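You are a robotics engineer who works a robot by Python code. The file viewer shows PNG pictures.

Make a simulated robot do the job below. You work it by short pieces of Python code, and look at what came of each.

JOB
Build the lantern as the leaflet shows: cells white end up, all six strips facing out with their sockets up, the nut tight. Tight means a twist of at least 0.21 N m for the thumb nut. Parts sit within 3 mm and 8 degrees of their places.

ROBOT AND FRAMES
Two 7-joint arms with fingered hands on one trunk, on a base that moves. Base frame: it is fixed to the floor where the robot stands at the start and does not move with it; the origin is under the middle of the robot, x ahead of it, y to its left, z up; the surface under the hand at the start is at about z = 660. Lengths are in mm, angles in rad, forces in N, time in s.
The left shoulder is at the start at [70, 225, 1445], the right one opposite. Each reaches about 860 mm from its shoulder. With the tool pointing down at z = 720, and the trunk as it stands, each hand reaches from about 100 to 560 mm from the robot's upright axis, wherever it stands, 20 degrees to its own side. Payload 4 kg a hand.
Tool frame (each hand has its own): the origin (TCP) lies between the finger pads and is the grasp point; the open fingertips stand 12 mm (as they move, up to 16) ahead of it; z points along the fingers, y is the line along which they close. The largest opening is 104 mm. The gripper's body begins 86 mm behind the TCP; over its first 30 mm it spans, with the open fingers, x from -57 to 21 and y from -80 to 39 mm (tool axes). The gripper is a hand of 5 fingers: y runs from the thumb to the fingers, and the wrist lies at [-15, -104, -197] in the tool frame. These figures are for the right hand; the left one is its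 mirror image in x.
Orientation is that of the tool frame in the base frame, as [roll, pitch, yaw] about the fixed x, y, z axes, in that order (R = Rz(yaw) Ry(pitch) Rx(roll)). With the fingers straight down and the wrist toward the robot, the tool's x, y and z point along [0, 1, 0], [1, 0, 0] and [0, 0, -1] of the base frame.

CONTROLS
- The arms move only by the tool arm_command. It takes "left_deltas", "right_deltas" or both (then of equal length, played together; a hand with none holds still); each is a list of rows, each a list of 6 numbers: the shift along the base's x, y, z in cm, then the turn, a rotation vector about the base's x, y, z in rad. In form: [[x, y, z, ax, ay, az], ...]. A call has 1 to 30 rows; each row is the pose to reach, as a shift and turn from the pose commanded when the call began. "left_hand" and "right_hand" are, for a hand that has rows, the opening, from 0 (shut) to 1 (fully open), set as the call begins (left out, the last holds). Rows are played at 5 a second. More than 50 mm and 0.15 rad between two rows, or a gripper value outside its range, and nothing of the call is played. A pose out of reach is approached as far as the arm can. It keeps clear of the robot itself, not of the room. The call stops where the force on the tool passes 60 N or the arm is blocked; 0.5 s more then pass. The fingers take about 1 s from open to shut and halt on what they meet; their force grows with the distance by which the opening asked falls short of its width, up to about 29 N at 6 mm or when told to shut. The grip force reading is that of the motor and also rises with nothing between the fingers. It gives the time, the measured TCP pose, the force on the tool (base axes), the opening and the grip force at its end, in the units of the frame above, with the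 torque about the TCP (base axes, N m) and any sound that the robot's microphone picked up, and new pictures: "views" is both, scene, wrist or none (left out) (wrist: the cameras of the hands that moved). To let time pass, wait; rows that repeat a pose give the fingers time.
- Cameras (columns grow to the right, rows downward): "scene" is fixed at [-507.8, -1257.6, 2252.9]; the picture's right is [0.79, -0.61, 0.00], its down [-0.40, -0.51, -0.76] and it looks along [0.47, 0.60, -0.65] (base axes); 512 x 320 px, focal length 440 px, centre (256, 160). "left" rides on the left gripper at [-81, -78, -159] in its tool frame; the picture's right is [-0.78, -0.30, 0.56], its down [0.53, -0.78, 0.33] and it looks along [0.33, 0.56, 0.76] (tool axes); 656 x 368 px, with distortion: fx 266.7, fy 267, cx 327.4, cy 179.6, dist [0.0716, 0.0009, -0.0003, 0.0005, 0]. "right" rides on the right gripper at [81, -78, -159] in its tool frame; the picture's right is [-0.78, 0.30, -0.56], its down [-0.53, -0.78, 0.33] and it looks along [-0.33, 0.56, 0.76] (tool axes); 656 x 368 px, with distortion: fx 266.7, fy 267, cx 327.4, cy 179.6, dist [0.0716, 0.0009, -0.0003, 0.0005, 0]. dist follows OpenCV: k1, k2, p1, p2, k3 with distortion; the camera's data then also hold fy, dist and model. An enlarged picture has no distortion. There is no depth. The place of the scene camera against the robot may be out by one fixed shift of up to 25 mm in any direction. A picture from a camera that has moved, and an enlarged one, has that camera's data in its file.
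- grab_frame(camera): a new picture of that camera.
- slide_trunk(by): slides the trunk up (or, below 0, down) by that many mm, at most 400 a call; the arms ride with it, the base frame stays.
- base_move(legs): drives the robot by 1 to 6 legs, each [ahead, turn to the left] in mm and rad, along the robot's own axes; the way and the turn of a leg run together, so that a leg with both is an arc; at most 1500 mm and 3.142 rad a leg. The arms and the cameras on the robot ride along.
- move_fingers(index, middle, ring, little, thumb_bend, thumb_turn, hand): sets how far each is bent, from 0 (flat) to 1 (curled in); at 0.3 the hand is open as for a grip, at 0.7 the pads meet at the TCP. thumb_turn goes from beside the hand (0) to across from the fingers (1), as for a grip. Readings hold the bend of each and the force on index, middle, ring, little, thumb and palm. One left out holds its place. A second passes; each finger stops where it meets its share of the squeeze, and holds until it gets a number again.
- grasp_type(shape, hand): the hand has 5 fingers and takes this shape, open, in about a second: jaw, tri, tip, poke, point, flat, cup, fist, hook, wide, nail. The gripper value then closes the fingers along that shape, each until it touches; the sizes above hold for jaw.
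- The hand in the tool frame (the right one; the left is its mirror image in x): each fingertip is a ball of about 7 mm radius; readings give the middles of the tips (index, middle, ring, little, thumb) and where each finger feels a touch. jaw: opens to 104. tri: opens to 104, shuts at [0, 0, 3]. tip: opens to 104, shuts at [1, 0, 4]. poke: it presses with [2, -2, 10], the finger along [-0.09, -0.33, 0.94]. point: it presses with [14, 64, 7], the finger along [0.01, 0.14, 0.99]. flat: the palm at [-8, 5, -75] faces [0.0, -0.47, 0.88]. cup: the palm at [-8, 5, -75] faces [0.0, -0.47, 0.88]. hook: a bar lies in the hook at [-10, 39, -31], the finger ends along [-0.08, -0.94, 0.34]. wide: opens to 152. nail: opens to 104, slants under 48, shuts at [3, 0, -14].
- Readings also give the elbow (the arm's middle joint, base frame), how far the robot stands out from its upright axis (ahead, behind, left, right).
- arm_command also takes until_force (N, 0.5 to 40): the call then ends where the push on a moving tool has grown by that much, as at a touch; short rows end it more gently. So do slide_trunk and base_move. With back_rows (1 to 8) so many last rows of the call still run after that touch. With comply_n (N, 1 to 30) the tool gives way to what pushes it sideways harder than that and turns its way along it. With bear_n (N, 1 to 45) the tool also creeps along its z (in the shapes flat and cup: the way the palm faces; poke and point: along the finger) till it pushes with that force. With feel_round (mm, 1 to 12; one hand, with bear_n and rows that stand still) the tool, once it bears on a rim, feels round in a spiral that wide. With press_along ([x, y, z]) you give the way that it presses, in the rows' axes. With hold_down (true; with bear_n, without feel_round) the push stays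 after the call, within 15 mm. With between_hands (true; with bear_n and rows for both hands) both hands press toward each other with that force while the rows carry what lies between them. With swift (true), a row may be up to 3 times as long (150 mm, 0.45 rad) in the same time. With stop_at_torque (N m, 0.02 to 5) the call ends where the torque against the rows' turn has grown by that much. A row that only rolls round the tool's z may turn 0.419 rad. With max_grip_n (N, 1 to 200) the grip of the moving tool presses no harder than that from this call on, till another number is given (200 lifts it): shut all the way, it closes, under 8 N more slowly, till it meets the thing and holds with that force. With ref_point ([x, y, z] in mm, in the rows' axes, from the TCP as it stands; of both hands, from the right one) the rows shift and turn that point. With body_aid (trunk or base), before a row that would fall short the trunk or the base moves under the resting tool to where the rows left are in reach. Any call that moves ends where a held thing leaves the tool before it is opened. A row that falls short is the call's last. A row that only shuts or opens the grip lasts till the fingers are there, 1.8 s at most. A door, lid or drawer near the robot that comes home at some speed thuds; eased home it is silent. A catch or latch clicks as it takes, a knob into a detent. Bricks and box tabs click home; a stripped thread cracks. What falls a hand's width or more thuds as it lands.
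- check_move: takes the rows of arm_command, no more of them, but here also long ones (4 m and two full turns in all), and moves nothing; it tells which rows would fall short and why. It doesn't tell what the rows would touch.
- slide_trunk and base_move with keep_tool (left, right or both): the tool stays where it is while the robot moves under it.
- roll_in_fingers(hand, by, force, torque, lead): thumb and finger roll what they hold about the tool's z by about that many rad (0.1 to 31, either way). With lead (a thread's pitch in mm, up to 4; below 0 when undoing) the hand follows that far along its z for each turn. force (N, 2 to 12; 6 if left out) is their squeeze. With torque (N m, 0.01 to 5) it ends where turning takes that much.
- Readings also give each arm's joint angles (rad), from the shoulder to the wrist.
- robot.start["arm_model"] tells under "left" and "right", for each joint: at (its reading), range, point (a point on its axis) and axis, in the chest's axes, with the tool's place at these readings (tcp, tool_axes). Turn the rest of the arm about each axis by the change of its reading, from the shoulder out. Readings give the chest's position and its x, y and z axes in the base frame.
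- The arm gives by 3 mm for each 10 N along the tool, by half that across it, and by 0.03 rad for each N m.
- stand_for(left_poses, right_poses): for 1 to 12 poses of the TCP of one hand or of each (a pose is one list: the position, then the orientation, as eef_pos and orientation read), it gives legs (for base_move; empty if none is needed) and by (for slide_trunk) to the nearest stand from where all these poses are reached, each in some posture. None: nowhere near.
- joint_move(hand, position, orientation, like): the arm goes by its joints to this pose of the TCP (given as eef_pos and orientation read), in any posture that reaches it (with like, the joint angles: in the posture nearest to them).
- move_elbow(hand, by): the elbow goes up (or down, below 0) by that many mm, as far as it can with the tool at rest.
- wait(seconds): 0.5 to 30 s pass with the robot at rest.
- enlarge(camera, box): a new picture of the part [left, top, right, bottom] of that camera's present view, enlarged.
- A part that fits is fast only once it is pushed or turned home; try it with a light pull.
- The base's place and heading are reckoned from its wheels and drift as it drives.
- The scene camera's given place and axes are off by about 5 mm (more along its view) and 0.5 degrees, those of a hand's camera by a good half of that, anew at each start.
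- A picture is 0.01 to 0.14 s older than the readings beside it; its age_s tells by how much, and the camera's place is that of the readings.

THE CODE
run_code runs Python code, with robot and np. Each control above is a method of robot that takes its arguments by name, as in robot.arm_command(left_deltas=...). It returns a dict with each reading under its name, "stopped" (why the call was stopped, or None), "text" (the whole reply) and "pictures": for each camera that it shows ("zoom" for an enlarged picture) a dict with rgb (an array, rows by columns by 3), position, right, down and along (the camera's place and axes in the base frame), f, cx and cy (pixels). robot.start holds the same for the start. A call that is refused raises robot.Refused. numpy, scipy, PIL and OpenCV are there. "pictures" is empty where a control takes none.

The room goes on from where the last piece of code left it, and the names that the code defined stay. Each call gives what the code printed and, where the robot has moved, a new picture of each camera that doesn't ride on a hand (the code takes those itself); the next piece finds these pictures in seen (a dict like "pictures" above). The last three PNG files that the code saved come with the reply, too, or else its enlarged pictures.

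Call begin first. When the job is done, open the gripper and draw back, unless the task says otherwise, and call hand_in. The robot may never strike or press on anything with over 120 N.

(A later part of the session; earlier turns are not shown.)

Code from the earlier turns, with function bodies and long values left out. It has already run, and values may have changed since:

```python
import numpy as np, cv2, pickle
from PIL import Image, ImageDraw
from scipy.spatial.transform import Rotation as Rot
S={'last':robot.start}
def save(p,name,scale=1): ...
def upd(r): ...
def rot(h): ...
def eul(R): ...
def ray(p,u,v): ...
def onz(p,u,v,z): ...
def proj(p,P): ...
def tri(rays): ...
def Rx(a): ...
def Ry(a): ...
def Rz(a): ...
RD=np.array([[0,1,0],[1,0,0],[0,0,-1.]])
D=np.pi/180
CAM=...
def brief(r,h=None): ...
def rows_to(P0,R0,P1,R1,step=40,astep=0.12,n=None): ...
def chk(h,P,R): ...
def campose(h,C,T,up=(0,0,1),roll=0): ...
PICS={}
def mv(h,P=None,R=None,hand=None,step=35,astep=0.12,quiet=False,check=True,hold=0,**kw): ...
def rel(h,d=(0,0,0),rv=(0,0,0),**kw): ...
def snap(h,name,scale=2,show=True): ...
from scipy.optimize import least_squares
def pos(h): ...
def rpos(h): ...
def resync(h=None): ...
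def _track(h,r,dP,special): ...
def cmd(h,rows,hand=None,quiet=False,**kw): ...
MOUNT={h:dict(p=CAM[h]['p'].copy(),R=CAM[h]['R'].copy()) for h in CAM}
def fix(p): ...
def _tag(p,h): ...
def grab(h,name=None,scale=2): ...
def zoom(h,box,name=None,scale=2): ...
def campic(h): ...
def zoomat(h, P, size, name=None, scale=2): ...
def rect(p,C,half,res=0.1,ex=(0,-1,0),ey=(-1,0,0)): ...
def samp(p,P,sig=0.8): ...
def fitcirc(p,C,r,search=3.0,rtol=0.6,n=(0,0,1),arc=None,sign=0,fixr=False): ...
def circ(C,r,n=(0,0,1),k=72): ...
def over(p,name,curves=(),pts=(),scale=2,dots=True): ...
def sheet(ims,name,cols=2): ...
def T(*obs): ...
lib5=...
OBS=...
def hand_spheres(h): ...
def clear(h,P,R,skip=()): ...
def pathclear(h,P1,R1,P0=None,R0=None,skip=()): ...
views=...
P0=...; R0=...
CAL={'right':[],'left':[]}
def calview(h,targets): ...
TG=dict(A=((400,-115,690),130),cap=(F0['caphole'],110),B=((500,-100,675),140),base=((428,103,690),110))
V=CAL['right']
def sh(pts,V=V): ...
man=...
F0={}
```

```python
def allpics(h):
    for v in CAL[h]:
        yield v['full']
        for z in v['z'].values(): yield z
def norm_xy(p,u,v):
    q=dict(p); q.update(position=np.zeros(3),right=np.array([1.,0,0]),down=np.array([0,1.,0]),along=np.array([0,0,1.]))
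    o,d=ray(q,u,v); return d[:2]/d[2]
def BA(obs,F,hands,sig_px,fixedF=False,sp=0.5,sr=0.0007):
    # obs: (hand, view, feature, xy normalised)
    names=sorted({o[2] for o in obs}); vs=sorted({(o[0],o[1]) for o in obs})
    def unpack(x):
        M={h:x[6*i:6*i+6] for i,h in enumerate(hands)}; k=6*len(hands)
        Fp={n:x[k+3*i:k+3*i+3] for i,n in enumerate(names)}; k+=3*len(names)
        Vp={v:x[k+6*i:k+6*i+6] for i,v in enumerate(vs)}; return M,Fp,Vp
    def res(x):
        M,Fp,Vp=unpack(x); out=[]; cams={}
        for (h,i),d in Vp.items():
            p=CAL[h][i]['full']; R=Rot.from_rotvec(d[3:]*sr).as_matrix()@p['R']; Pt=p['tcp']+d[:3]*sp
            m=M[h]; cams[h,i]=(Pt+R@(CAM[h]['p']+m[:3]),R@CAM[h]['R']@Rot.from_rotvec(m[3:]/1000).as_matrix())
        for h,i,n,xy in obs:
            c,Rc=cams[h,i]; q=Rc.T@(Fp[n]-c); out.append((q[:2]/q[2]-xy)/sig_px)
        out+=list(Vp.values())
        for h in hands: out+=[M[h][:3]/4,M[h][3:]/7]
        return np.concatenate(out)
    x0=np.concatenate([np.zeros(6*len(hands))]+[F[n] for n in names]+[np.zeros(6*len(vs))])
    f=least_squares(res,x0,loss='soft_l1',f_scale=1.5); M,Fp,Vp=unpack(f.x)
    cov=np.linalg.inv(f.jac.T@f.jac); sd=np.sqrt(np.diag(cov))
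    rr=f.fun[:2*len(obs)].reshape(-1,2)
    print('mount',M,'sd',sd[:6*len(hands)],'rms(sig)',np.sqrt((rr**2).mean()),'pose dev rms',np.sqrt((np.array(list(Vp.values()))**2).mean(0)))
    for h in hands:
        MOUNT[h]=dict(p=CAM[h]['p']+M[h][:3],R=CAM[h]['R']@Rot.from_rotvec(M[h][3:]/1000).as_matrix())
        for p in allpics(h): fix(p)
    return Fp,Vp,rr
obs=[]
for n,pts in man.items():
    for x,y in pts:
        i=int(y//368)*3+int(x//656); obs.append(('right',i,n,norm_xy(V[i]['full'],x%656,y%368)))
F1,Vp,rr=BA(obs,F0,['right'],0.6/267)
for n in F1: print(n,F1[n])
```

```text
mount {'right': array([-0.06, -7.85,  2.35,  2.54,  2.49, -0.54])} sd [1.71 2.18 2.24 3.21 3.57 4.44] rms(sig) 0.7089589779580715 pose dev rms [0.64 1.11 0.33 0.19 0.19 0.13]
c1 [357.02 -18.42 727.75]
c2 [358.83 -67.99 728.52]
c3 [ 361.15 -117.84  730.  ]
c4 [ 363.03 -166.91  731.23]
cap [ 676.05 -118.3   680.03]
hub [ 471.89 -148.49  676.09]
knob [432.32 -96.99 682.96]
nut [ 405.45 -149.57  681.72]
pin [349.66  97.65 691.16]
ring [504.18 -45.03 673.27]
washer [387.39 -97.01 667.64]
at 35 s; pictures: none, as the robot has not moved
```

```python
# feature: (zoom key, radius guess, rtol, sign)
FE=dict(washer=('A',8,1.2,-1),nut=('A',4,1,1),cap=('cap',4.2,1,1),knob=('A',11,1.2,0),hub=('B',4.2,1,1),c1=('A',9,1,0),c2=('A',9,1,0),c3=('A',9,1,0),c4=('A',9,1,0))
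vis={n:sorted({int(y//368)*3+int(x//656) for x,y in pts}) for n,pts in man.items()}
tiles=[];FITS={}
for n,(k,r_,rt,sg) in FE.items():
    for i in vis[n]:
        if k not in V[i]['z']: continue
        p=V[i]['z'][k]; uv=proj(p,F1[n]); H,W=p['rgb'].shape[:2]
        m=r_*p['f']/np.linalg.norm(F1[n]-p['position'])
        if not(m<uv[0]<W-m and m<uv[1]<H-m): continue
        f=fitcirc(p,F1[n],r_,search=2.5,rtol=rt,sign=sg)
        if f is None: continue
        FITS[n,i]=(p,f); print(n,i,f['c']-F1[n],round(f['r'],2),round(f['inl'],2))
        im=Image.fromarray(rect(p,f['c'],16,0.2)); d=ImageDraw.Draw(im); q=f['r']/0.2; d.ellipse([80-q,80-q,80+q,80+q],outline='red'); d.text((2,2),n+str(i),fill='yellow'); tiles.append(im)
sheet(tiles,'s',10)
```

```text
washer 0 [-1.41  0.39  0.  ] 7.75 1.0
washer 2 [-0.83  0.23  0.  ] 7.76 1.0
washer 3 [-0.48 -1.46  0.  ] 7.77 1.0
washer 4 [-1.12  0.21  0.  ] 7.72 1.0
washer 5 [-0.03 -1.36  0.  ] 7.74 1.0
washer 6 [-0.03 -0.49  0.  ] 7.77 1.0
washer 7 [-0.12  0.1   0.  ] 7.72 1.0
washer 8 [-0.51  0.98  0.  ] 7.72 1.0
nut 0 [-0.8   0.48  0.  ] 4.57 1.0
nut 2 [-0.49  0.13  0.  ] 4.61 1.0
nut 3 [ 0.03 -1.27  0.  ] 4.57 1.0
nut 4 [-0.19 -0.02  0.  ] 4.63 1.0
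nut 5 [ 0.36 -1.3   0.  ] 4.57 1.0
nut 6 [ 0.87 -0.59  0.  ] 4.51 1.0
nut 7 [0.59 0.31 0.  ] 4.47 1.0
nut 8 [0.14 0.67 0.  ] 4.62 1.0
cap 0 [-1.01  0.56  0.  ] 4.47 1.0
cap 1 [ 1.02 -0.07  0.  ] 4.47 1.0
cap 2 [-0.24 -0.17  0.  ] 4.49 1.0
cap 3 [-0.06 -0.5   0.  ] 4.46 1.0
cap 4 [-0.13  0.64  0.  ] 4.48 1.0
cap 5 [ 0.17 -1.2   0.  ] 4.46 1.0
cap 7 [0.89 0.67 0.  ] 4.47 1.0
cap 8 [0.11 0.41 0.  ] 4.46 1.0
knob 0 [-1.97  0.64  0.  ] 11.58 0.99
knob 2 [-1.3  0.4  0. ] 11.56 0.98
knob 3 [-0.89 -1.1   0.  ] 11.59 1.0
knob 4 [-1.54  0.59  0.  ] 11.6 1.0
knob 5 [-0.51 -1.08  0.  ] 11.56 0.99
knob 6 [-0.46 -0.2   0.  ] 11.65 0.99
knob 7 [-0.58  0.38  0.  ] 11.6 0.99
knob 8 [-0.9   1.23  0.  ] 11.59 1.0
hub 3 [ 2.02 -2.71  0.  ] 4.4 1.0
hub 4 [-0.04  0.29  0.  ] 4.45 1.0
hub 7 [ 1.06 -1.24  0.  ] 4.42 1.0
hub 8 [0.94 1.09 0.  ] 4.42 1.0
c1 0 [-1.23  0.88  0.  ] 9.18 0.84
c2 0 [-0.66  0.47  0.  ] 9.37 0.78
c2 2 [-0.08  0.63  0.  ] 9.18 0.97
c2 3 [ 0.39 -1.31  0.  ] 9.2 0.99
c2 5 [ 0.86 -0.87  0.  ] 9.19 0.97
c2 6 [0.25 0.07 0.  ] 9.21 0.91
c2 7 [0.32 0.11 0.  ] 9.16 0.93
c3 2 [-0.45  0.77  0.  ] 9.11 0.96
c3 3 [ 0.03 -0.86  0.  ] 9.15 1.0
c3 4 [-0.44  0.74  0.  ] 9.16 0.93
c3 5 [ 0.37 -0.62  0.  ] 9.14 0.98
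c3 6 [0.54 0.21 0.  ] 9.17 0.96
c3 7 [0.46 0.71 0.  ] 9.13 0.96
c4 2 [-0.35  0.58  0.  ] 9.06 0.93
c4 3 [ 0.13 -0.76  0.  ] 9.12 1.0
at 35 s; pictures: s.png
```

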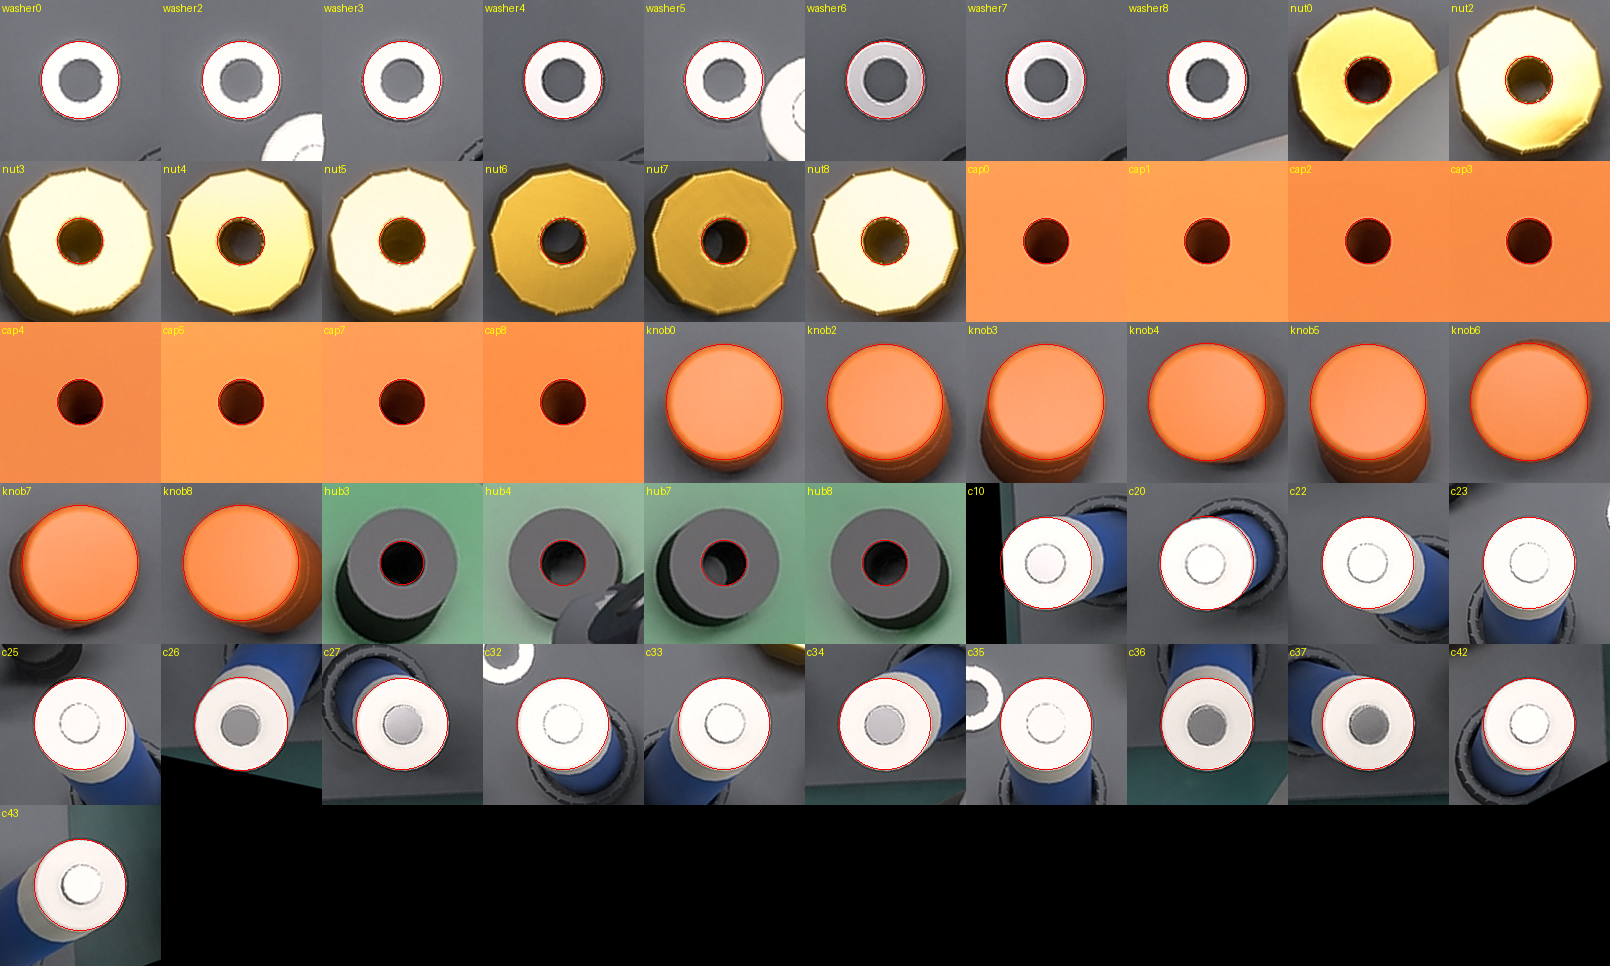

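```python
obsR=[('right',i,n,norm_xy(p,*f['uv'])) for (n,i),(p,f) in FITS.items() if f['inl']>0.9]
F2,Vp,rr=BA(obsR,F1,['right'],0.00025)
for n in F2: print(n,F2[n])
for k in Vp: print(k,Vp[k]*np.r_[[.5]*3,[.7]*3])
for i,v in enumerate(V):
    p=v['full']; print(i,p['R'].T@(p['raw']['position']-p['tcp'])-CAM['right']['p'], p['rtcp']-p['tcp'], Rot.from_matrix((p['R']@CAM['right']['R']).T@np.array([p['raw'][k] for k in ['right','down','along']]).T).as_rotvec()*1000)
```

```text
mount {'right': array([ 0.32, -6.35,  1.74, -0.33,  1.42, -0.46])} sd [0.97 1.67 1.8  1.3  1.18 2.09] rms(sig) 0.2579490830103639 pose dev rms [0.93 1.28 0.46 0.28 0.36 1.24]
c2 [359.61 -68.16 730.69]
c3 [ 361.83 -117.47  730.78]
c4 [ 363.96 -166.68  731.14]
cap [ 676.62 -118.35  679.46]
hub [ 472.01 -149.04  680.34]
knob [431.63 -97.02 684.16]
nut [ 406.04 -149.78  681.95]
washer [387.28 -97.29 668.99]
('right', 0) [ 0.83 -0.54  0.42 -0.17 -0.34  0.01]
('right', 1) [-0.34  0.06 -0.34  0.04  0.29  0.01]
('right', 2) [ 0.5  -0.52  0.12 -0.17  0.05  1.52]
('right', 3) [ 0.01  0.94 -0.1   0.05 -0.42 -0.71]
('right', 4) [ 0.35  0.05  0.04 -0.12 -0.01 -1.93]
('right', 5) [-0.29  1.16  0.22  0.36 -0.02 -0.08]
('right', 6) [-0.74  0.4  -0.28  0.28  0.22  0.14]
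('right', 7) [-0.36 -0.77  0.08 -0.21  0.35  0.46]
('right', 8) [ 0.13 -0.3  -0.15 -0.1  -0.15  0.17]
0 [-0.12 -0.15 -2.18] [ 1.61 -1.75  0.69] [0.2  0.4  0.11]
1 [-0.97 -0.75 -0.25] [-0.21  1.16  0.35] [-1.51  1.19 -1.14]
2 [ 0.1   0.13 -0.89] [ 2.06 -0.2  -1.1 ] [-0.36  0.53 -3.39]
3 [ 1.39 -0.44 -0.09] [-0.66  1.85 -1.36] [1.12 0.84 0.5 ]
4 [-0.6  -0.84  0.68] [ 0.35 -1.12 -0.51] [1.23 0.81 1.83]
5 [ 1.11 -2.19 -0.01] [-0.79  0.87 -0.21] [-1.9  -0.27  0.83]
6 [-0.79  0.15  0.8 ] [-0.53  1.06 -0.13] [-0.54  1.06 -0.42]
7 [-1.46 -2.45  0.49] [-0.26 -0.74  0.58] [ 0.92  0.48 -0.54]
8 [-0.69  0.86 -0.37] [-0.7  -0.69 -0.29] [ 0.26 -0.95 -0.8 ]
at 35 s; pictures: none, as the robot has not moved
```

```python
def tipsW(h,r=None):
    r=r or S['last']; return pos(h)+np.array(r[h+'_fingertips'])@rot(h).T
def sil(p,C,r):
    n=np.array(C)-p['position']; d=np.linalg.norm(n); return circ(np.array(C)-n/d*r*r/d,r*np.sqrt(1-r*r/d/d),n,48)
mv('right',(400,-180,900),RD)
TW=tipsW('right'); print(S['last']['right_fingertips'])
ims=[]
for k in [0,4]:
    p=zoomat('right',TW[k],45)
    ims.append(over(p,None,[sil(p,t,7) for t in TW],scale=1.5))
sheet(ims,'s',2)
```

```text
right pos [ 401.  -179.2  899. ] rpy [180.    0.2  90.1] F [0.2, 0.1, -0.6] T [-0.02, -0.01, 0.02] gap 103.8 ff [0.0, 0.0, 0.0, 0.0, 0.0, 0.0]
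[[5.8, 57.3, 2.9], [-10.4, 58.6, 3.7], [-27.4, 59.2, -0.3], [-42.2, 56.7, -18.7], [-0.3, -59.4, 2.3]]
at 39 s; pictures: scene, s.png
```

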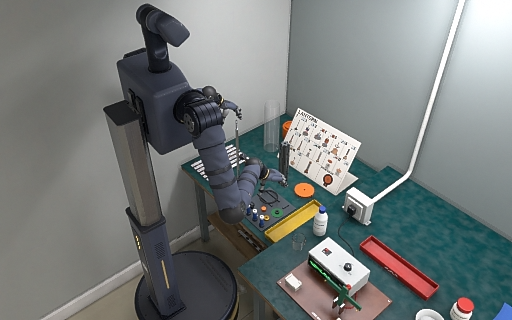

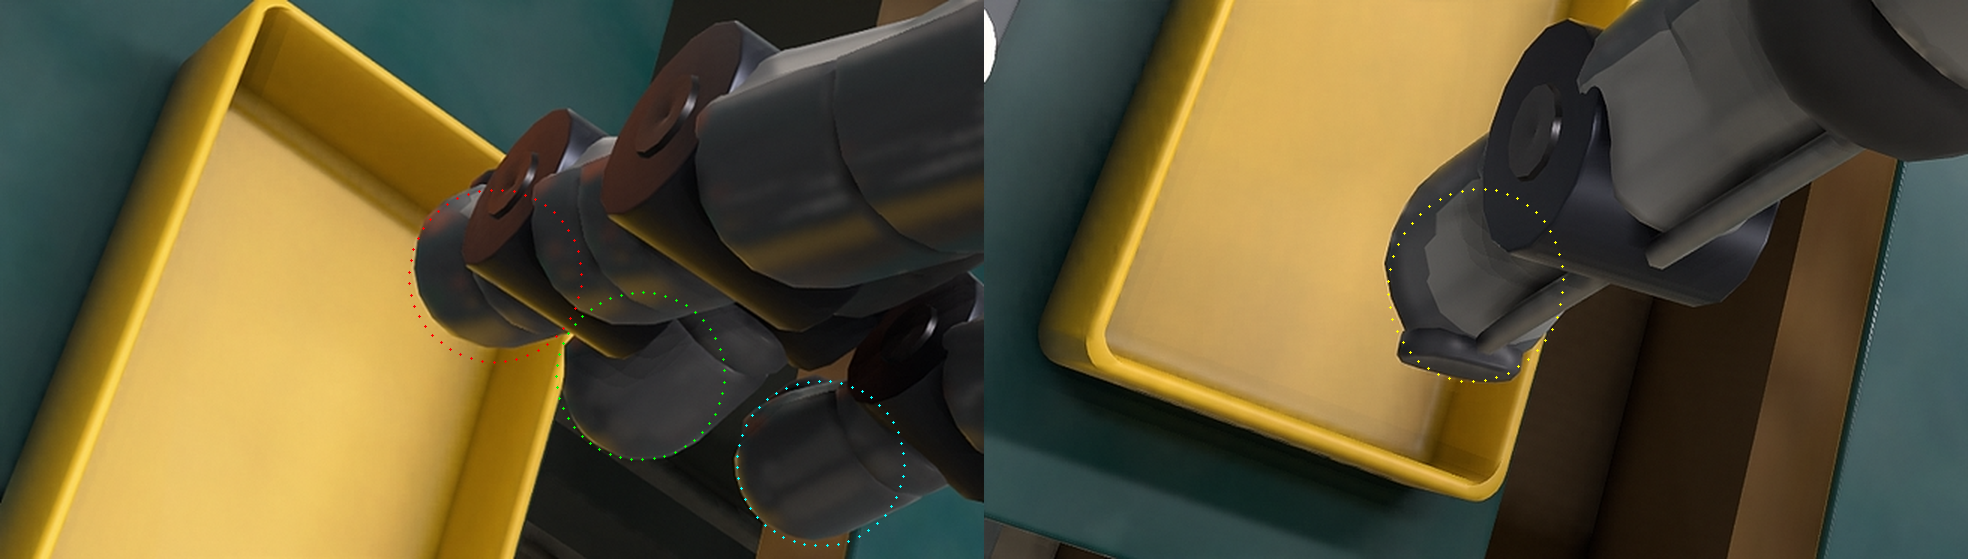

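```python
mv('right',(380,-280,980),RD)
def multi(pics,C,r,name=None,search=3,rtol=0.8,sign=0,mininl=0.6,it=2,**kw):
    C=np.array(C,float)
    for k in range(it):
        fs=[]
        for p in pics:
            uv=proj(p,C); H,W=p['rgb'].shape[:2]; m=r*p['f']/np.linalg.norm(C-p['position'])*0.8
            if not(m<uv[0]<W-m and m<uv[1]<H-m): continue
            f=fitcirc(p,C,r,search=search if k==0 else 1.5,rtol=rtol,sign=sign,**kw)
            if f and f['inl']>mininl: fs.append((p,f))
        C,e=tri([f['ray'] for p,f in fs])
    if name: print(name,C,'r',np.array([f['r'] for p,f in fs]),'err',np.array(e))
    return C,fs
bp=[v['z']['base'] for v in V if 'base' in v['z']]
sheet([rect(p,(420,105,695),75,0.35) for p in bp],'s',4)
```

```text
right pos [ 378.2 -278.2  980.9] rpy [180.   -0.2  90. ] F [0.5, 0.1, -0.6] T [0.01, 0.0, -0.03] gap 103.8 ff [0.0, 0.1, 0.0, 0.1, 0.0, 0.1]
at 40 s; pictures: scene, s.png
```

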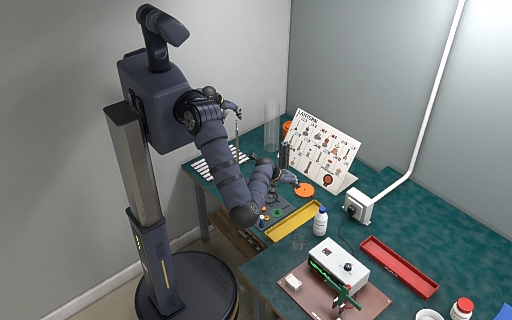

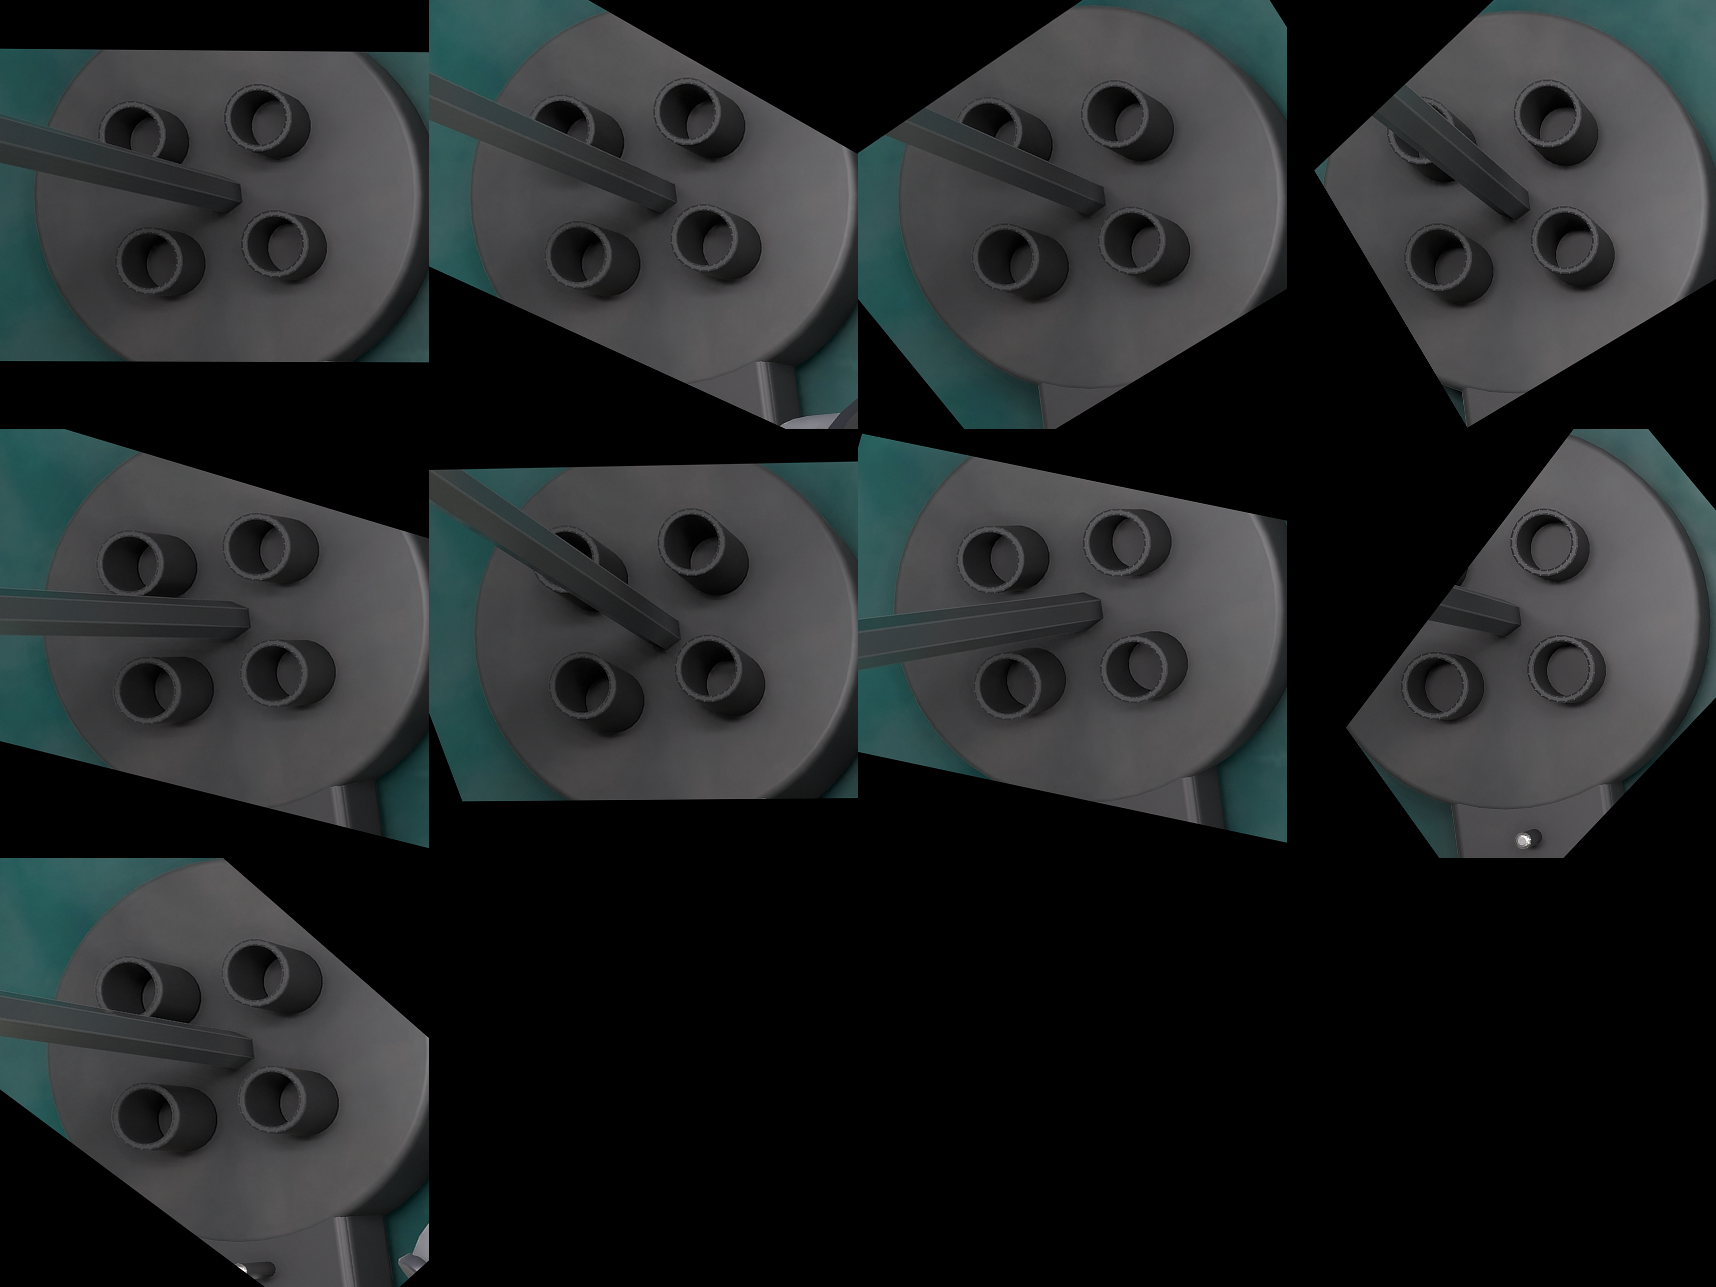

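```python
CUP={}
for n,c in dict(FR=(453.7,89.7),FL=(447.8,134.2),NR=(410,83.8),NL=(404,127.9)).items():
    CUP[n],fs=multi(bp,(*c,697),9.7,n,search=3,rtol=0.6,sign=1)
    F2['cup'+n]=CUP[n]
    for p,f in fs:
        i=[k for k,v in enumerate(V) if v['z'].get('base') is p][0]; FITS['cup'+n,i]=(p,f)
print(np.mean(list(CUP.values()),0))
pl=grab('left','l0')
z=zoom('scene',[130,90,330,300],'z',3)
```

```text
FR [454.55  88.46 696.85] r [9.8  9.76 9.77 9.82 9.77 9.61 9.82 9.9  9.61] err [1.13 0.78 0.31 0.52 0.9  1.2  0.85 0.92 0.52]
FL [448.44 133.46 696.03] r [9.77 9.63 9.79 9.49] err [0.74 0.71 1.09 0.61]
NR [410.57  82.56 696.78] r [9.81 9.76 9.76 9.85 9.75 9.75 9.78 9.89 9.6 ] err [1.04 0.82 0.35 0.56 0.91 1.3  0.77 0.94 0.57]
NL [404.67 126.5  697.01] r [9.73 9.59 9.6  9.81 9.54 9.54 9.74 9.85 9.49] err [0.99 0.83 0.37 0.55 1.07 1.23 0.82 0.94 0.53]
[429.56 107.75 696.67]
at 40 s; pictures: l0.png, z.png
```

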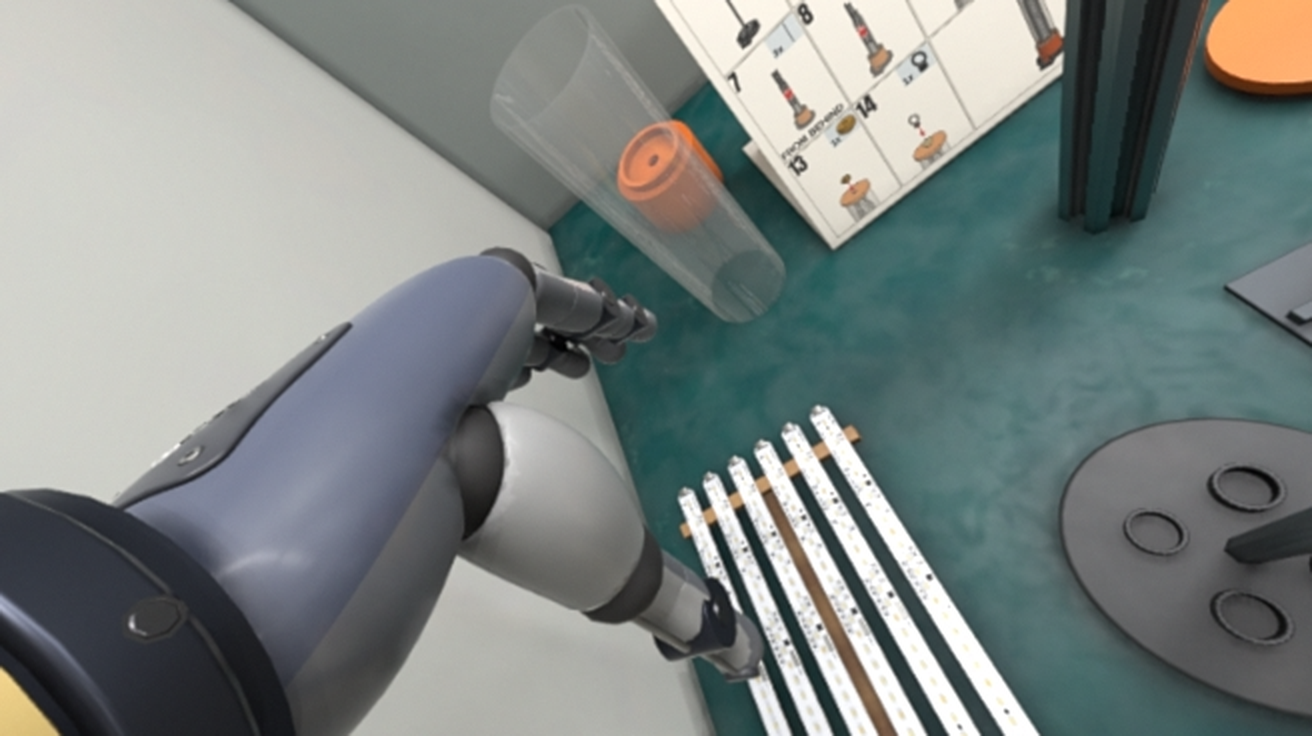

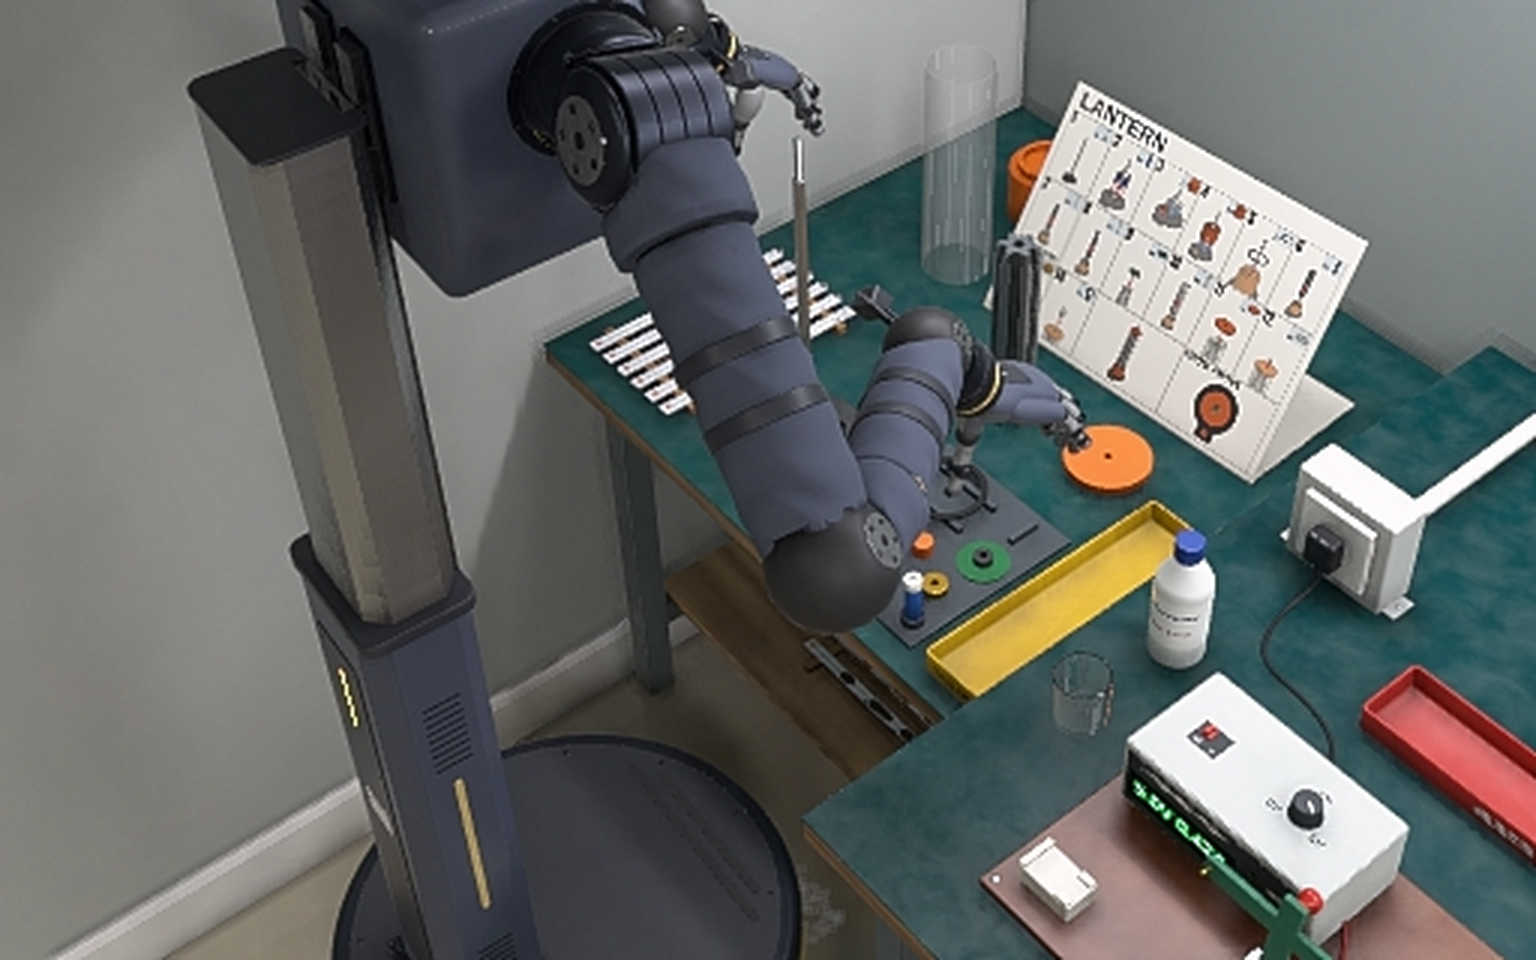

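```python
print('scene check cap hole',onz(z,1108/3,456/3,679.5),F2['cap'], 'nut',onz(z,935/3,582/3,682),F2['nut'])
print('table corner near-left',onz(z,545/3,347/3,662),'far-left',onz(z,1022/3,106/3,662),onz(pl,550/2,230/2,662),onz(pl,715/2,730/2,662))
print('front edge',onz(z,940/3,712/3,662))
print('bottle cap',tri([ray(z,1190/3,538/3),ray(V[3]['full'],648,527-368)]))
print('bottle foot',tri([ray(z,1180/3,648/3),ray(V[0]['full'],592,113),ray(V[5]['full'],1862-1312,462-368)]))
print('wall floor line',onz(z,60/3,1000/3,0),onz(z,360/3,828/3,0),onz(z,630/3,678/3,0))
for zz in (730,750,770,790): print(zz,'bench2 corner',onz(z,805/3,820/3,zz),onz(z,1490/3,347/3,zz),onz(fix(dict(PICS['r2'])),790/2,35/2,zz))
print('shelf',[onz(z,668/3,585/3,zz) for zz in (150,200,250)], 'leg foot',onz(z,650/3,692/3,0))
```

```text
scene check cap hole [ 673.23 -143.23  679.5 ] [ 676.62 -118.35  679.46] nut [ 401.51 -172.24  682.  ] [ 406.04 -149.78  681.95]
table corner near-left [280.81 421.2  662.  ] far-left [1064.04  454.12  662.  ] [1064.96  475.97  662.  ] [427.53 457.69 662.  ]
front edge [ 308.8  -295.24  662.  ]
bottle cap (array([ 505.58, -417.35,  893.85]), [5.7988361476139385, 5.798836147614058])
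bottle foot (array([ 513.  , -418.98,  734.96]), [6.546055579468929, 2.7971396312976387, 9.006229381020157])
wall floor line [-490.02  427.39    0.  ] [-82.2 429.5   0. ] [337.98 424.28   0.  ]
730 bench2 corner [ 100.75 -356.29  730.  ] [1102.34 -316.92  730.  ] [1132.29 -310.06  730.  ]
750 bench2 corner [  92.76 -368.13  750.  ] [1081.19 -329.27  750.  ] [1082.11 -300.27  750.  ]
770 bench2 corner [  84.76 -379.97  770.  ] [1060.05 -341.63  770.  ] [1031.93 -290.49  770.  ]
790 bench2 corner [  76.77 -391.8   790.  ] [1038.9  -353.98  790.  ] [ 981.75 -280.7   790.  ]
shelf [array([412.28, 419.8 , 150.  ]), array([390.4 , 379.92, 200.  ]), array([368.52, 340.03, 250.  ])] leg foot [346.75 385.42   0.  ]
at 40 s; pictures: none, as the robot has not moved
```

```python
for n in ['r0','r1','r2','r3']:
    p=PICS[n]; p['raw']={k:np.array(p[k]) for k in ['position','right','down','along']}; fix(p)
def tri2(rays):
    A=np.zeros((2,2));b=np.zeros(2)
    for o,d in rays:
        d=d[:2]/np.linalg.norm(d[:2]);M=np.eye(2)-np.outer(d,d);A+=M;b+=M@o[:2]
    return np.linalg.solve(A,b)
zc=dict(z); zc['position']=z['position']+np.array([4,23.5,0])
print('wall corner',tri2([ray(PICS['r0'],240/2,92/2),ray(pl,390/2,115/2)]),tri2([ray(zc,1025/3,50/3),ray(pl,390/2,115/2)]),tri2([ray(zc,1025/3,50/3),ray(PICS['r0'],240/2,92/2)]))
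print('table far corner',onz(PICS['r0'],298/2,189/2,662))
print('baseboard top',[onz(zc,u/3,v/3,90) for u,v in [(52,958),(358,784),(620,628)]],'bottom',[onz(zc,u/3,v/3,0) for u,v in [(140,958),(362,828),(630,678)]])
lib6=r'''
AM=robot.start['arm_model']
def fk(h,q,full=False):
    m=AM[h]; R=np.eye(3); t=np.zeros(3); pts=[]; axs=[]
    for i in range(7):
        p=np.array(m['point'][i],float); a=np.array(m['axis'][i],float); a/=np.linalg.norm(a)
        pts.append(R@p+t); axs.append(R@a)
        Ri=Rot.from_rotvec(a*(q[i]-m['at'][i])).as_matrix()
        t=R@(p-Ri@p)+t; R=R@Ri
    P=R@np.array(m['tcp'])+t; Rt=R@np.array(m['tool_axes']).T
    return (P,Rt,np.array(pts),np.array(axs)) if full else (P,Rt)
def chest():
    return np.array(S['last']['chest position'],float),np.array(S['last']['chest axes'],float).T
def qnow(h): return np.array(S['last'][h+'_joint angles'],float)
def links(h,q,ch=None):
    c,A=ch or chest(); P,Rt,pts,_=fk(h,q,True)
    return c+pts[1]@A.T,c+pts[3]@A.T,c+pts[5]@A.T
def ik(h,P,R,q0,ch=None,w=None,iters=60):
    c,A=ch or chest(); Pc=A.T@(np.array(P,float)-c); Rc=A.T@R; q=np.array(q0,float); rg=np.array(AM[h]['range'])
    for it in range(iters):
        p,r,pts,axs=fk(h,q,True)
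        e=np.r_[(Pc-p)/300,Rot.from_matrix(Rc@r.T).as_rotvec()]
        if np.linalg.norm(e)<1e-4: break
        J=np.r_[np.cross(axs,p-pts).T/300,axs.T]
        for k in range(2):
            dq=J.T@np.linalg.solve(J@J.T+1e-4*np.eye(6),e)
            bad=((q<=rg[:,0]+0.021)&(dq<0))|((q>=rg[:,1]-0.021)&(dq>0))
            if not bad.any(): break
            J[:,bad]=0
        dq*=min(1,0.35/max(np.abs(dq).max(),1e-9)); q=np.clip(q+dq,rg[:,0]+0.02,rg[:,1]-0.02)
    return q,np.linalg.norm(e)
def margin(h,q):
    rg=np.array(AM[h]['range']); return np.minimum(q-rg[:,0],rg[:,1]-q)
def postures(h,P,R,ch=None,n=40,seed=0):
    rs=np.random.RandomState(seed); rg=np.array(AM[h]['range']); out=[]
    for k in range(n):
        q,e=ik(h,P,R,rg.mean(1)+(rs.rand(7)-.5)*(rg[:,1]-rg[:,0])*0.7,ch)
        if e<1e-3: out.append((q,links(h,q,ch)[1],margin(h,q).min()))
    return sorted(out,key=lambda o:-o[2])
def chest_at(x=0,y=0,z=1445,hd=0): return np.array([x,y,z],float),Rz(hd)
def tilt(h,az,t,roll=0):
    # az: horizontal direction (deg) the index side / the fingers lean to; t: 0 fingers down ... 90 fingers level, index on top
    u=np.array([np.cos(az*D),np.sin(az*D),0]); k=np.array([0,0,1.]); s=1 if h=='right' else -1
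    zt=np.sin(t*D)*u-np.cos(t*D)*k; xt=s*(np.cos(t*D)*u+np.sin(t*D)*k)
    return np.array([xt,np.cross(zt,xt),zt]).T@Rz(roll*D)
'''
open('lib6.py','w').write(lib6); exec(lib6)
for h in ['left','right']:
    c,A=chest(); P,R=fk(h,qnow(h)); print(h,c+A@P,pos(h),links(h,qnow(h))[1],S['last'][h+'_elbow'],qnow(h))
print(tilt('right',90,0),tilt('left',-90,0))
```

```text
wall corner [1060.1   477.73] [1073.96  483.96] [1005.81  409.76]
table far corner [1064.59  483.21  662.  ]
baseboard top [array([-473.77,  444.33,   90.  ]), array([-66.11, 449.25,  90.  ]), array([345.19, 465.03,  90.  ])] bottom [array([-385.23,  446.16,    0.  ]), array([-76.1 , 451.36,   0.  ]), array([341.98, 447.78,   0.  ])]
left [505.   273.67 960.21] [504.7 273.7 959.9] [ 104.56  382.96 1157.24] [105.2, 382.8, 1159.7] [ 0.05  0.52 -0.29  1.74  0.27 -1.02  0.4 ]
right [ 378.08 -278.48  979.95] [ 379.4 -279.4  980.3] [  38.3  -485.56 1243.05] [37.7, -486.3, 1245.1] [-0.24  0.93 -0.46  2.14  0.14 -0.96  0.93]
[[ 0.  1.  0.]
 [ 1. -0.  0.]
 [ 0.  0. -1.]] [[-0.  1.  0.]
 [ 1.  0.  0.]
 [ 0.  0. -1.]]
at 40 s; pictures: none, as the robot has not moved
```

```python
def st(h):
    r=S['last']; print('   ',h,'q',qnow(h),'elbow',r[h+'_elbow'],'out',r['stands out'],'chest',r['chest position'])
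st('right')
r=upd(robot.move_elbow(hand='right',by=-80)); brief(r,'right'); st('right'); print([ (k,r[k]) for k in r if k not in robot.start])
for d in [(40,0,0),(0,40,0),(0,0,40),(0,0,0),(-40,-40,-40)]:
    rel('right',d,quiet=True,hold=3); st('right')
```

```text
right q [-0.24  0.93 -0.46  2.14  0.14 -0.96  0.93] elbow [37.7, -486.3, 1245.1] out [581.0, 270.0, 458.0, 567.0] chest [0.0, -0.5, 1445.0]
right pos [ 378.6 -278.8  980.5] rpy [-179.9    0.1   90.2] F [0.0, 0.5, -0.2] T [0.0, 0.03, 0.01] gap 103.8 ff [0.1, 0.1, 0.0, 0.1, 0.0, 0.0]
    right q [-0.4   0.46 -0.05  2.14  0.21 -1.05  0.32] elbow [-27.8, -370.9, 1163.5] out [581.0, 270.0, 459.0, 442.0] chest [0.1, 0.5, 1445.0]
[]
    right q [-0.26  0.46 -0.08  2.04  0.24 -1.09  0.3 ] elbow [13.3, -369.7, 1151.7] out [581.0, 270.0, 458.0, 441.0] chest [0.6, 0.3, 1445.0]
    right q [-0.23  0.38 -0.16  2.06  0.12 -1.14  0.34] elbow [20.2, -344.8, 1138.5] out [581.0, 270.0, 458.0, 412.0] chest [-0.6, -1.6, 1445.1]
    right q [-0.19  0.39 -0.14  2.16  0.15 -1.27  0.34] elbow [32.0, -349.8, 1143.4] out [581.0, 270.0, 458.0, 417.0] chest [-0.7, -1.3, 1445.1]
    right q [-0.19  0.39 -0.14  2.16  0.15 -1.27  0.34] elbow [32.0, -349.8, 1143.4] out [581.0, 270.0, 459.0, 417.0] chest [-0.1, -0.3, 1444.8]
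    right q [-0.39  0.46 -0.04  2.13  0.22 -1.06  0.32] elbow [-26.9, -370.1, 1163.8] out [581.0, 270.0, 458.0, 443.0] chest [-0.6, -0.2, 1444.3]
at 47 s; pictures: scene
```

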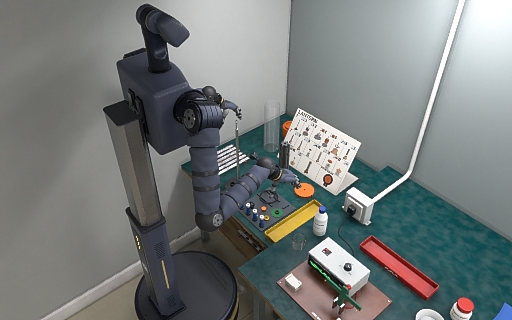

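```python
lib7=r'''
OBS={'rod':(429.6,107.7,8,660,1085),'core':(650,18,30,660,918),'tube':(772,262,48,660,955),'bottle':(510,-412,40,660,900),'glass':(335,-400,40,660,830),'base':(429.6,107.7,72,660,698)}
def wall_y(x): return 460+0.022*x
def simpath(h,P1,R1,q0=None,ch=None,n=16):
    ch=ch or chest(); q=qnow(h) if q0 is None else np.array(q0); p,r=fk(h,q); P0=ch[0]+ch[1]@p; R0=ch[1]@r
    rv=Rot.from_matrix(R1@R0.T).as_rotvec(); out=[]
    for t in np.linspace(0,1,n+1):
        P=P0+(np.array(P1)-P0)*t; R=Rot.from_rotvec(rv*t).as_matrix()@R0
        q,e=ik(h,P,R,q,ch); out.append((q.copy(),e,P,R))
    return out
def arm_spheres(h,q,P,R,ch=None):
    s,e,w=links(h,q,ch); c,r=hand_spheres(h); W=np.array(P)+c@R.T
    A=[s+(e-s)*t for t in np.linspace(0.3,1,5)]+[e+(w-e)*t for t in np.linspace(0.12,0.9,7)]
    return np.r_[W,A],np.r_[r,[68]*5,np.linspace(60,48,7)]
def clear_all(h,q,P,R,ch=None,skip=()):
    W,r=arm_spheres(h,q,P,R,ch); out={}
    for n,(x,y,rad,z0,z1) in OBS.items():
        if n in skip: continue
        dr=np.maximum(np.hypot(W[:,0]-x,W[:,1]-y)-rad,0); dz=np.maximum(W[:,2]-z1,0)
        out[n]=float((np.hypot(dr,dz)-r).min())
    def box(lo,hi): return float((np.linalg.norm(np.maximum(np.maximum(np.array(lo)-W,W-np.array(hi)),0),axis=1)-r).min())
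    out['table']=box((285,-310,620),(1100,480,662)); out['bench2']=box((95,-2000,690),(1100,-325,738))
    out['wall']=float((wall_y(W[:,0])-W[:,1]-r).min())
    # leaflet: a slanted sheet
    a=np.array([745,176,662.]);b=np.array([793,-236,662.]);c=np.array([957,-222,905.]); e1=b-a;e2=c-b
    s=np.clip((W-a)@e1/(e1@e1),0,1);t=np.clip((W-a)@e2/(e2@e2),0,1)
    out['leaf']=float((np.linalg.norm(W-(a+s[:,None]*e1+t[:,None]*e2),axis=1)-r).min())
    return out
def plan(h,P,R,q0=None,ch=None,skip=(),show=True,n=16):
    sp=simpath(h,P,R,q0,ch,n); out={}
    for q,e,Pp,Rp in sp:
        for k,v in clear_all(h,q,Pp,Rp,ch,skip).items(): out[k]=min(out.get(k,1e9),round(v))
    q=sp[-1][0]; err=max(s[1] for s in sp); mg=min(margin(h,s[0]).min() for s in sp)
    if show: print('plan',h,np.array(P),'q',q,'elb',links(h,q,ch)[1].round(),'err %.3f marg %.2f'%(err,mg),{k:v for k,v in out.items() if v<70})
    return q,out,err
def go(h,P=None,R=None,skip=(),minc=8,**kw):
    P=pos(h) if P is None else np.array(P,float); R=rot(h) if R is None else R
    q,out,err=plan(h,P,R,skip=skip,show=False,n=10)
    bad={k:v for k,v in out.items() if v<minc}
    if bad: raise RuntimeError('TOO CLOSE %s'%bad)
    r=mv(h,P,R,**kw)
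    if not kw.get('quiet'): print('    elbow',r[h+'_elbow'],'pred',links(h,q)[1].round(),'q',qnow(h),{k:v for k,v in out.items() if v<40})
    if r.get('stopped') and 'until_force' not in kw and 'bear_n' not in kw: raise RuntimeError('stopped: '+str(r['stopped']))
    return r
def elbow(h,by):
    r=upd(robot.move_elbow(hand=h,by=by)); _track(h,r,np.zeros(3),False); st(h); return r
def st(h):
    r=S['last']; print('   ',h,'q',qnow(h),'elbow',r[h+'_elbow'],'out',r['stands out'],'chest',r['chest position'])
'''
open('lib7.py','w').write(lib7); exec(lib7)
go('right',(420,-200,900),tilt('right',70,25))
go('right',(380,-260,980),RD)
print(robot.check_move(left_deltas=[[0,0,0,0,0,0]])['text'][:30])
for o in postures('left',pos('left'),rot('left'))[:12]: print(o)
```

```text
right pos [ 420.7 -198.6  900.1] rpy [-179.6  -25.    69.6] F [0.2, -0.3, 1.0] T [-0.01, 0.01, -0.02] gap 103.8 ff [0.1, 0.0, 0.0, 0.1, 0.0, 0.0]
    elbow [-12.2, -286.3, 1130.5] pred [ -16. -273. 1130.] q [-0.32  0.2  -0.09  1.78  0.21 -0.69  0.61] {}
right pos [ 379.8 -262.9  980.4] rpy [-179.9    0.1   90.5] F [-0.4, -1.1, 0.6] T [0.0, -0.02, 0.01] gap 103.8 ff [0.0, 0.0, 0.0, 0.1, 0.0, 0.0]
    elbow [-19.0, -381.4, 1166.8] pred [ -17. -379. 1165.] q [-0.37  0.5  -0.13  2.14  0.16 -1.06  0.41] {}
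every row is in reach
left fin
(array([ 0.85,  0.98, -1.56,  1.74,  0.3 , -0.78,  1.35]), array([ 219.93,  487.8 , 1313.68]), np.float64(0.7708444565458716))
(array([ 0.6 ,  0.96, -1.23,  1.74,  0.32, -0.83,  1.15]), array([ 191.43,  483.46, 1280.11]), np.float64(0.7707933313654323))
(array([ 0.61,  0.96, -1.25,  1.74,  0.32, -0.82,  1.17]), array([ 193.25,  484.01, 1282.32]), np.float64(0.7707838784604673))
(array([ 0.32,  0.85, -0.83,  1.74,  0.32, -0.89,  0.89]), array([ 154.84,  463.49, 1233.76]), np.float64(0.7707242432655996))
(array([ 0.17,  0.73, -0.57,  1.74,  0.31, -0.95,  0.68]), array([ 129.45,  435.64, 1198.46]), np.float64(0.770664768982825))
(array([ 0.03,  0.46, -0.23,  1.74,  0.26, -1.04,  0.33]), array([  99.48,  366.56, 1148.66]), np.float64(0.7705800719123026))
(array([ 0.01,  0.07,  0.14,  1.74,  0.15, -1.12, -0.14]), array([  94.72,  249.25, 1116.82]), np.float64(0.4690674504477427))
(array([ 0.02,  0.05,  0.15,  1.74,  0.14, -1.13, -0.16]), array([  95.64,  243.06, 1116.47]), np.float64(0.449173312455921))
(array([ 0.03, -0.02,  0.21,  1.74,  0.12, -1.14, -0.24]), array([  99.41,  222.78, 1116.24]), np.float64(0.3841800827614132))
(array([ 0.06, -0.13,  0.32,  1.74,  0.08, -1.15, -0.37]), array([ 108.52,  188.97, 1119.05]), np.float64(0.27546691643069576))
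(array([ 0.07, -0.16,  0.36,  1.74,  0.07, -1.15, -0.41]), array([ 112.44,  177.59, 1120.96]), np.float64(0.23861311138573926))
(array([ 0.12, -0.27,  0.47,  1.74,  0.03, -1.16, -0.55]), array([ 126.65,  144.26, 1129.72]), np.float64(0.129151331459457))
at 50 s; pictures: scene
```

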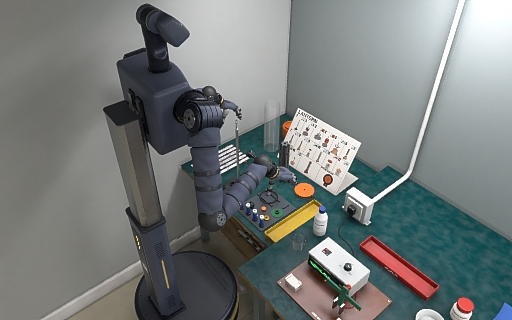

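```python
elbow('left',-32)
lviews=[((400,230,1060),(450,250,660),0.0),((340,230,1020),(440,200,660),0.4),((330,240,1000),(450,300,660),-0.4),((300,200,1000),(430,300,660),0.3),((420,280,1060),(430,170,660),-0.3),((470,250,1070),(430,240,660),0.2),((350,280,1030),(440,150,660),-0.7),((380,200,1060),(450,320,660),0.7)]
q=qnow('left')
for C,T_,ro in lviews:
    P,R=campose('left',C,T_,up=(1,0,0),roll=ro); print(np.array(eul(R))/D)
    q,_,_=plan('left',P,R,q)
```

```text
left q [ 0.01  0.28 -0.06  1.75  0.22 -1.09  0.12] elbow [93.0, 317.0, 1128.2] out [581.0, 270.0, 377.0, 453.0] chest [0.0, 0.1, 1444.9]
[-151.91   20.94  121.58]
plan left [388.34 237.38 865.74] q [-0.16  0.13  0.15  1.61  0.44 -1.19  0.37] elb [  37.  270. 1119.] err 0.000 marg 0.53 {'rod': 53}
[-159.7    26.55   96.03]
plan left [358.55 225.63 826.19] q [-0.19  0.23  0.07  1.45  0.77 -1.01 -0.14] elb [  28.  302. 1126.] err 0.000 marg 0.53 {}
[-165.29   28.59  136.92]
plan left [362.69 257.46 808.81] q [-0.33 -0.11  0.36  1.53  0.43 -0.65  0.28] elb [ -18.  196. 1127.] err 0.000 marg 0.29 {}
[-167.68    7.98   98.66]
plan left [333.31 262.06 818.44] q [-0.35  0.11  0.11  1.64  0.29 -0.87  0.01] elb [ -24.  263. 1130.] err 0.000 marg 0.29 {}
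[-131.02   29.55  147.28]
plan left [391.25 216.74 878.07] q [-0.1   0.01  0.37  1.52  0.6  -1.34  0.46] elb [  55.  234. 1115.] err 0.000 marg 0.41 {'wall': 66}
[-137.91   18.46  114.94]
plan left [416.18 250.24 882.84] q [ 0.12  0.19  0.14  1.34  0.51 -1.5   0.22] elb [ 129.  291. 1126.] err 0.000 marg 0.41 {'wall': 61}
[-124.98   35.52  175.72]
plan left [367.71 192.89 856.73] q [-0.27 -0.23  0.51  1.59  0.66 -1.03  0.55] elb [  -1.  160. 1128.] err 0.000 marg 0.18 {'wall': 63}
[-151.34    1.74   81.63]
plan left [383.28 275.91 880.69] q [-0.03  0.29 -0.08  1.61  0.32 -1.41 -0.06] elb [  80.  317. 1128.] err 0.000 marg 0.18 {'rod': 65}
at 51 s; pictures: scene
```

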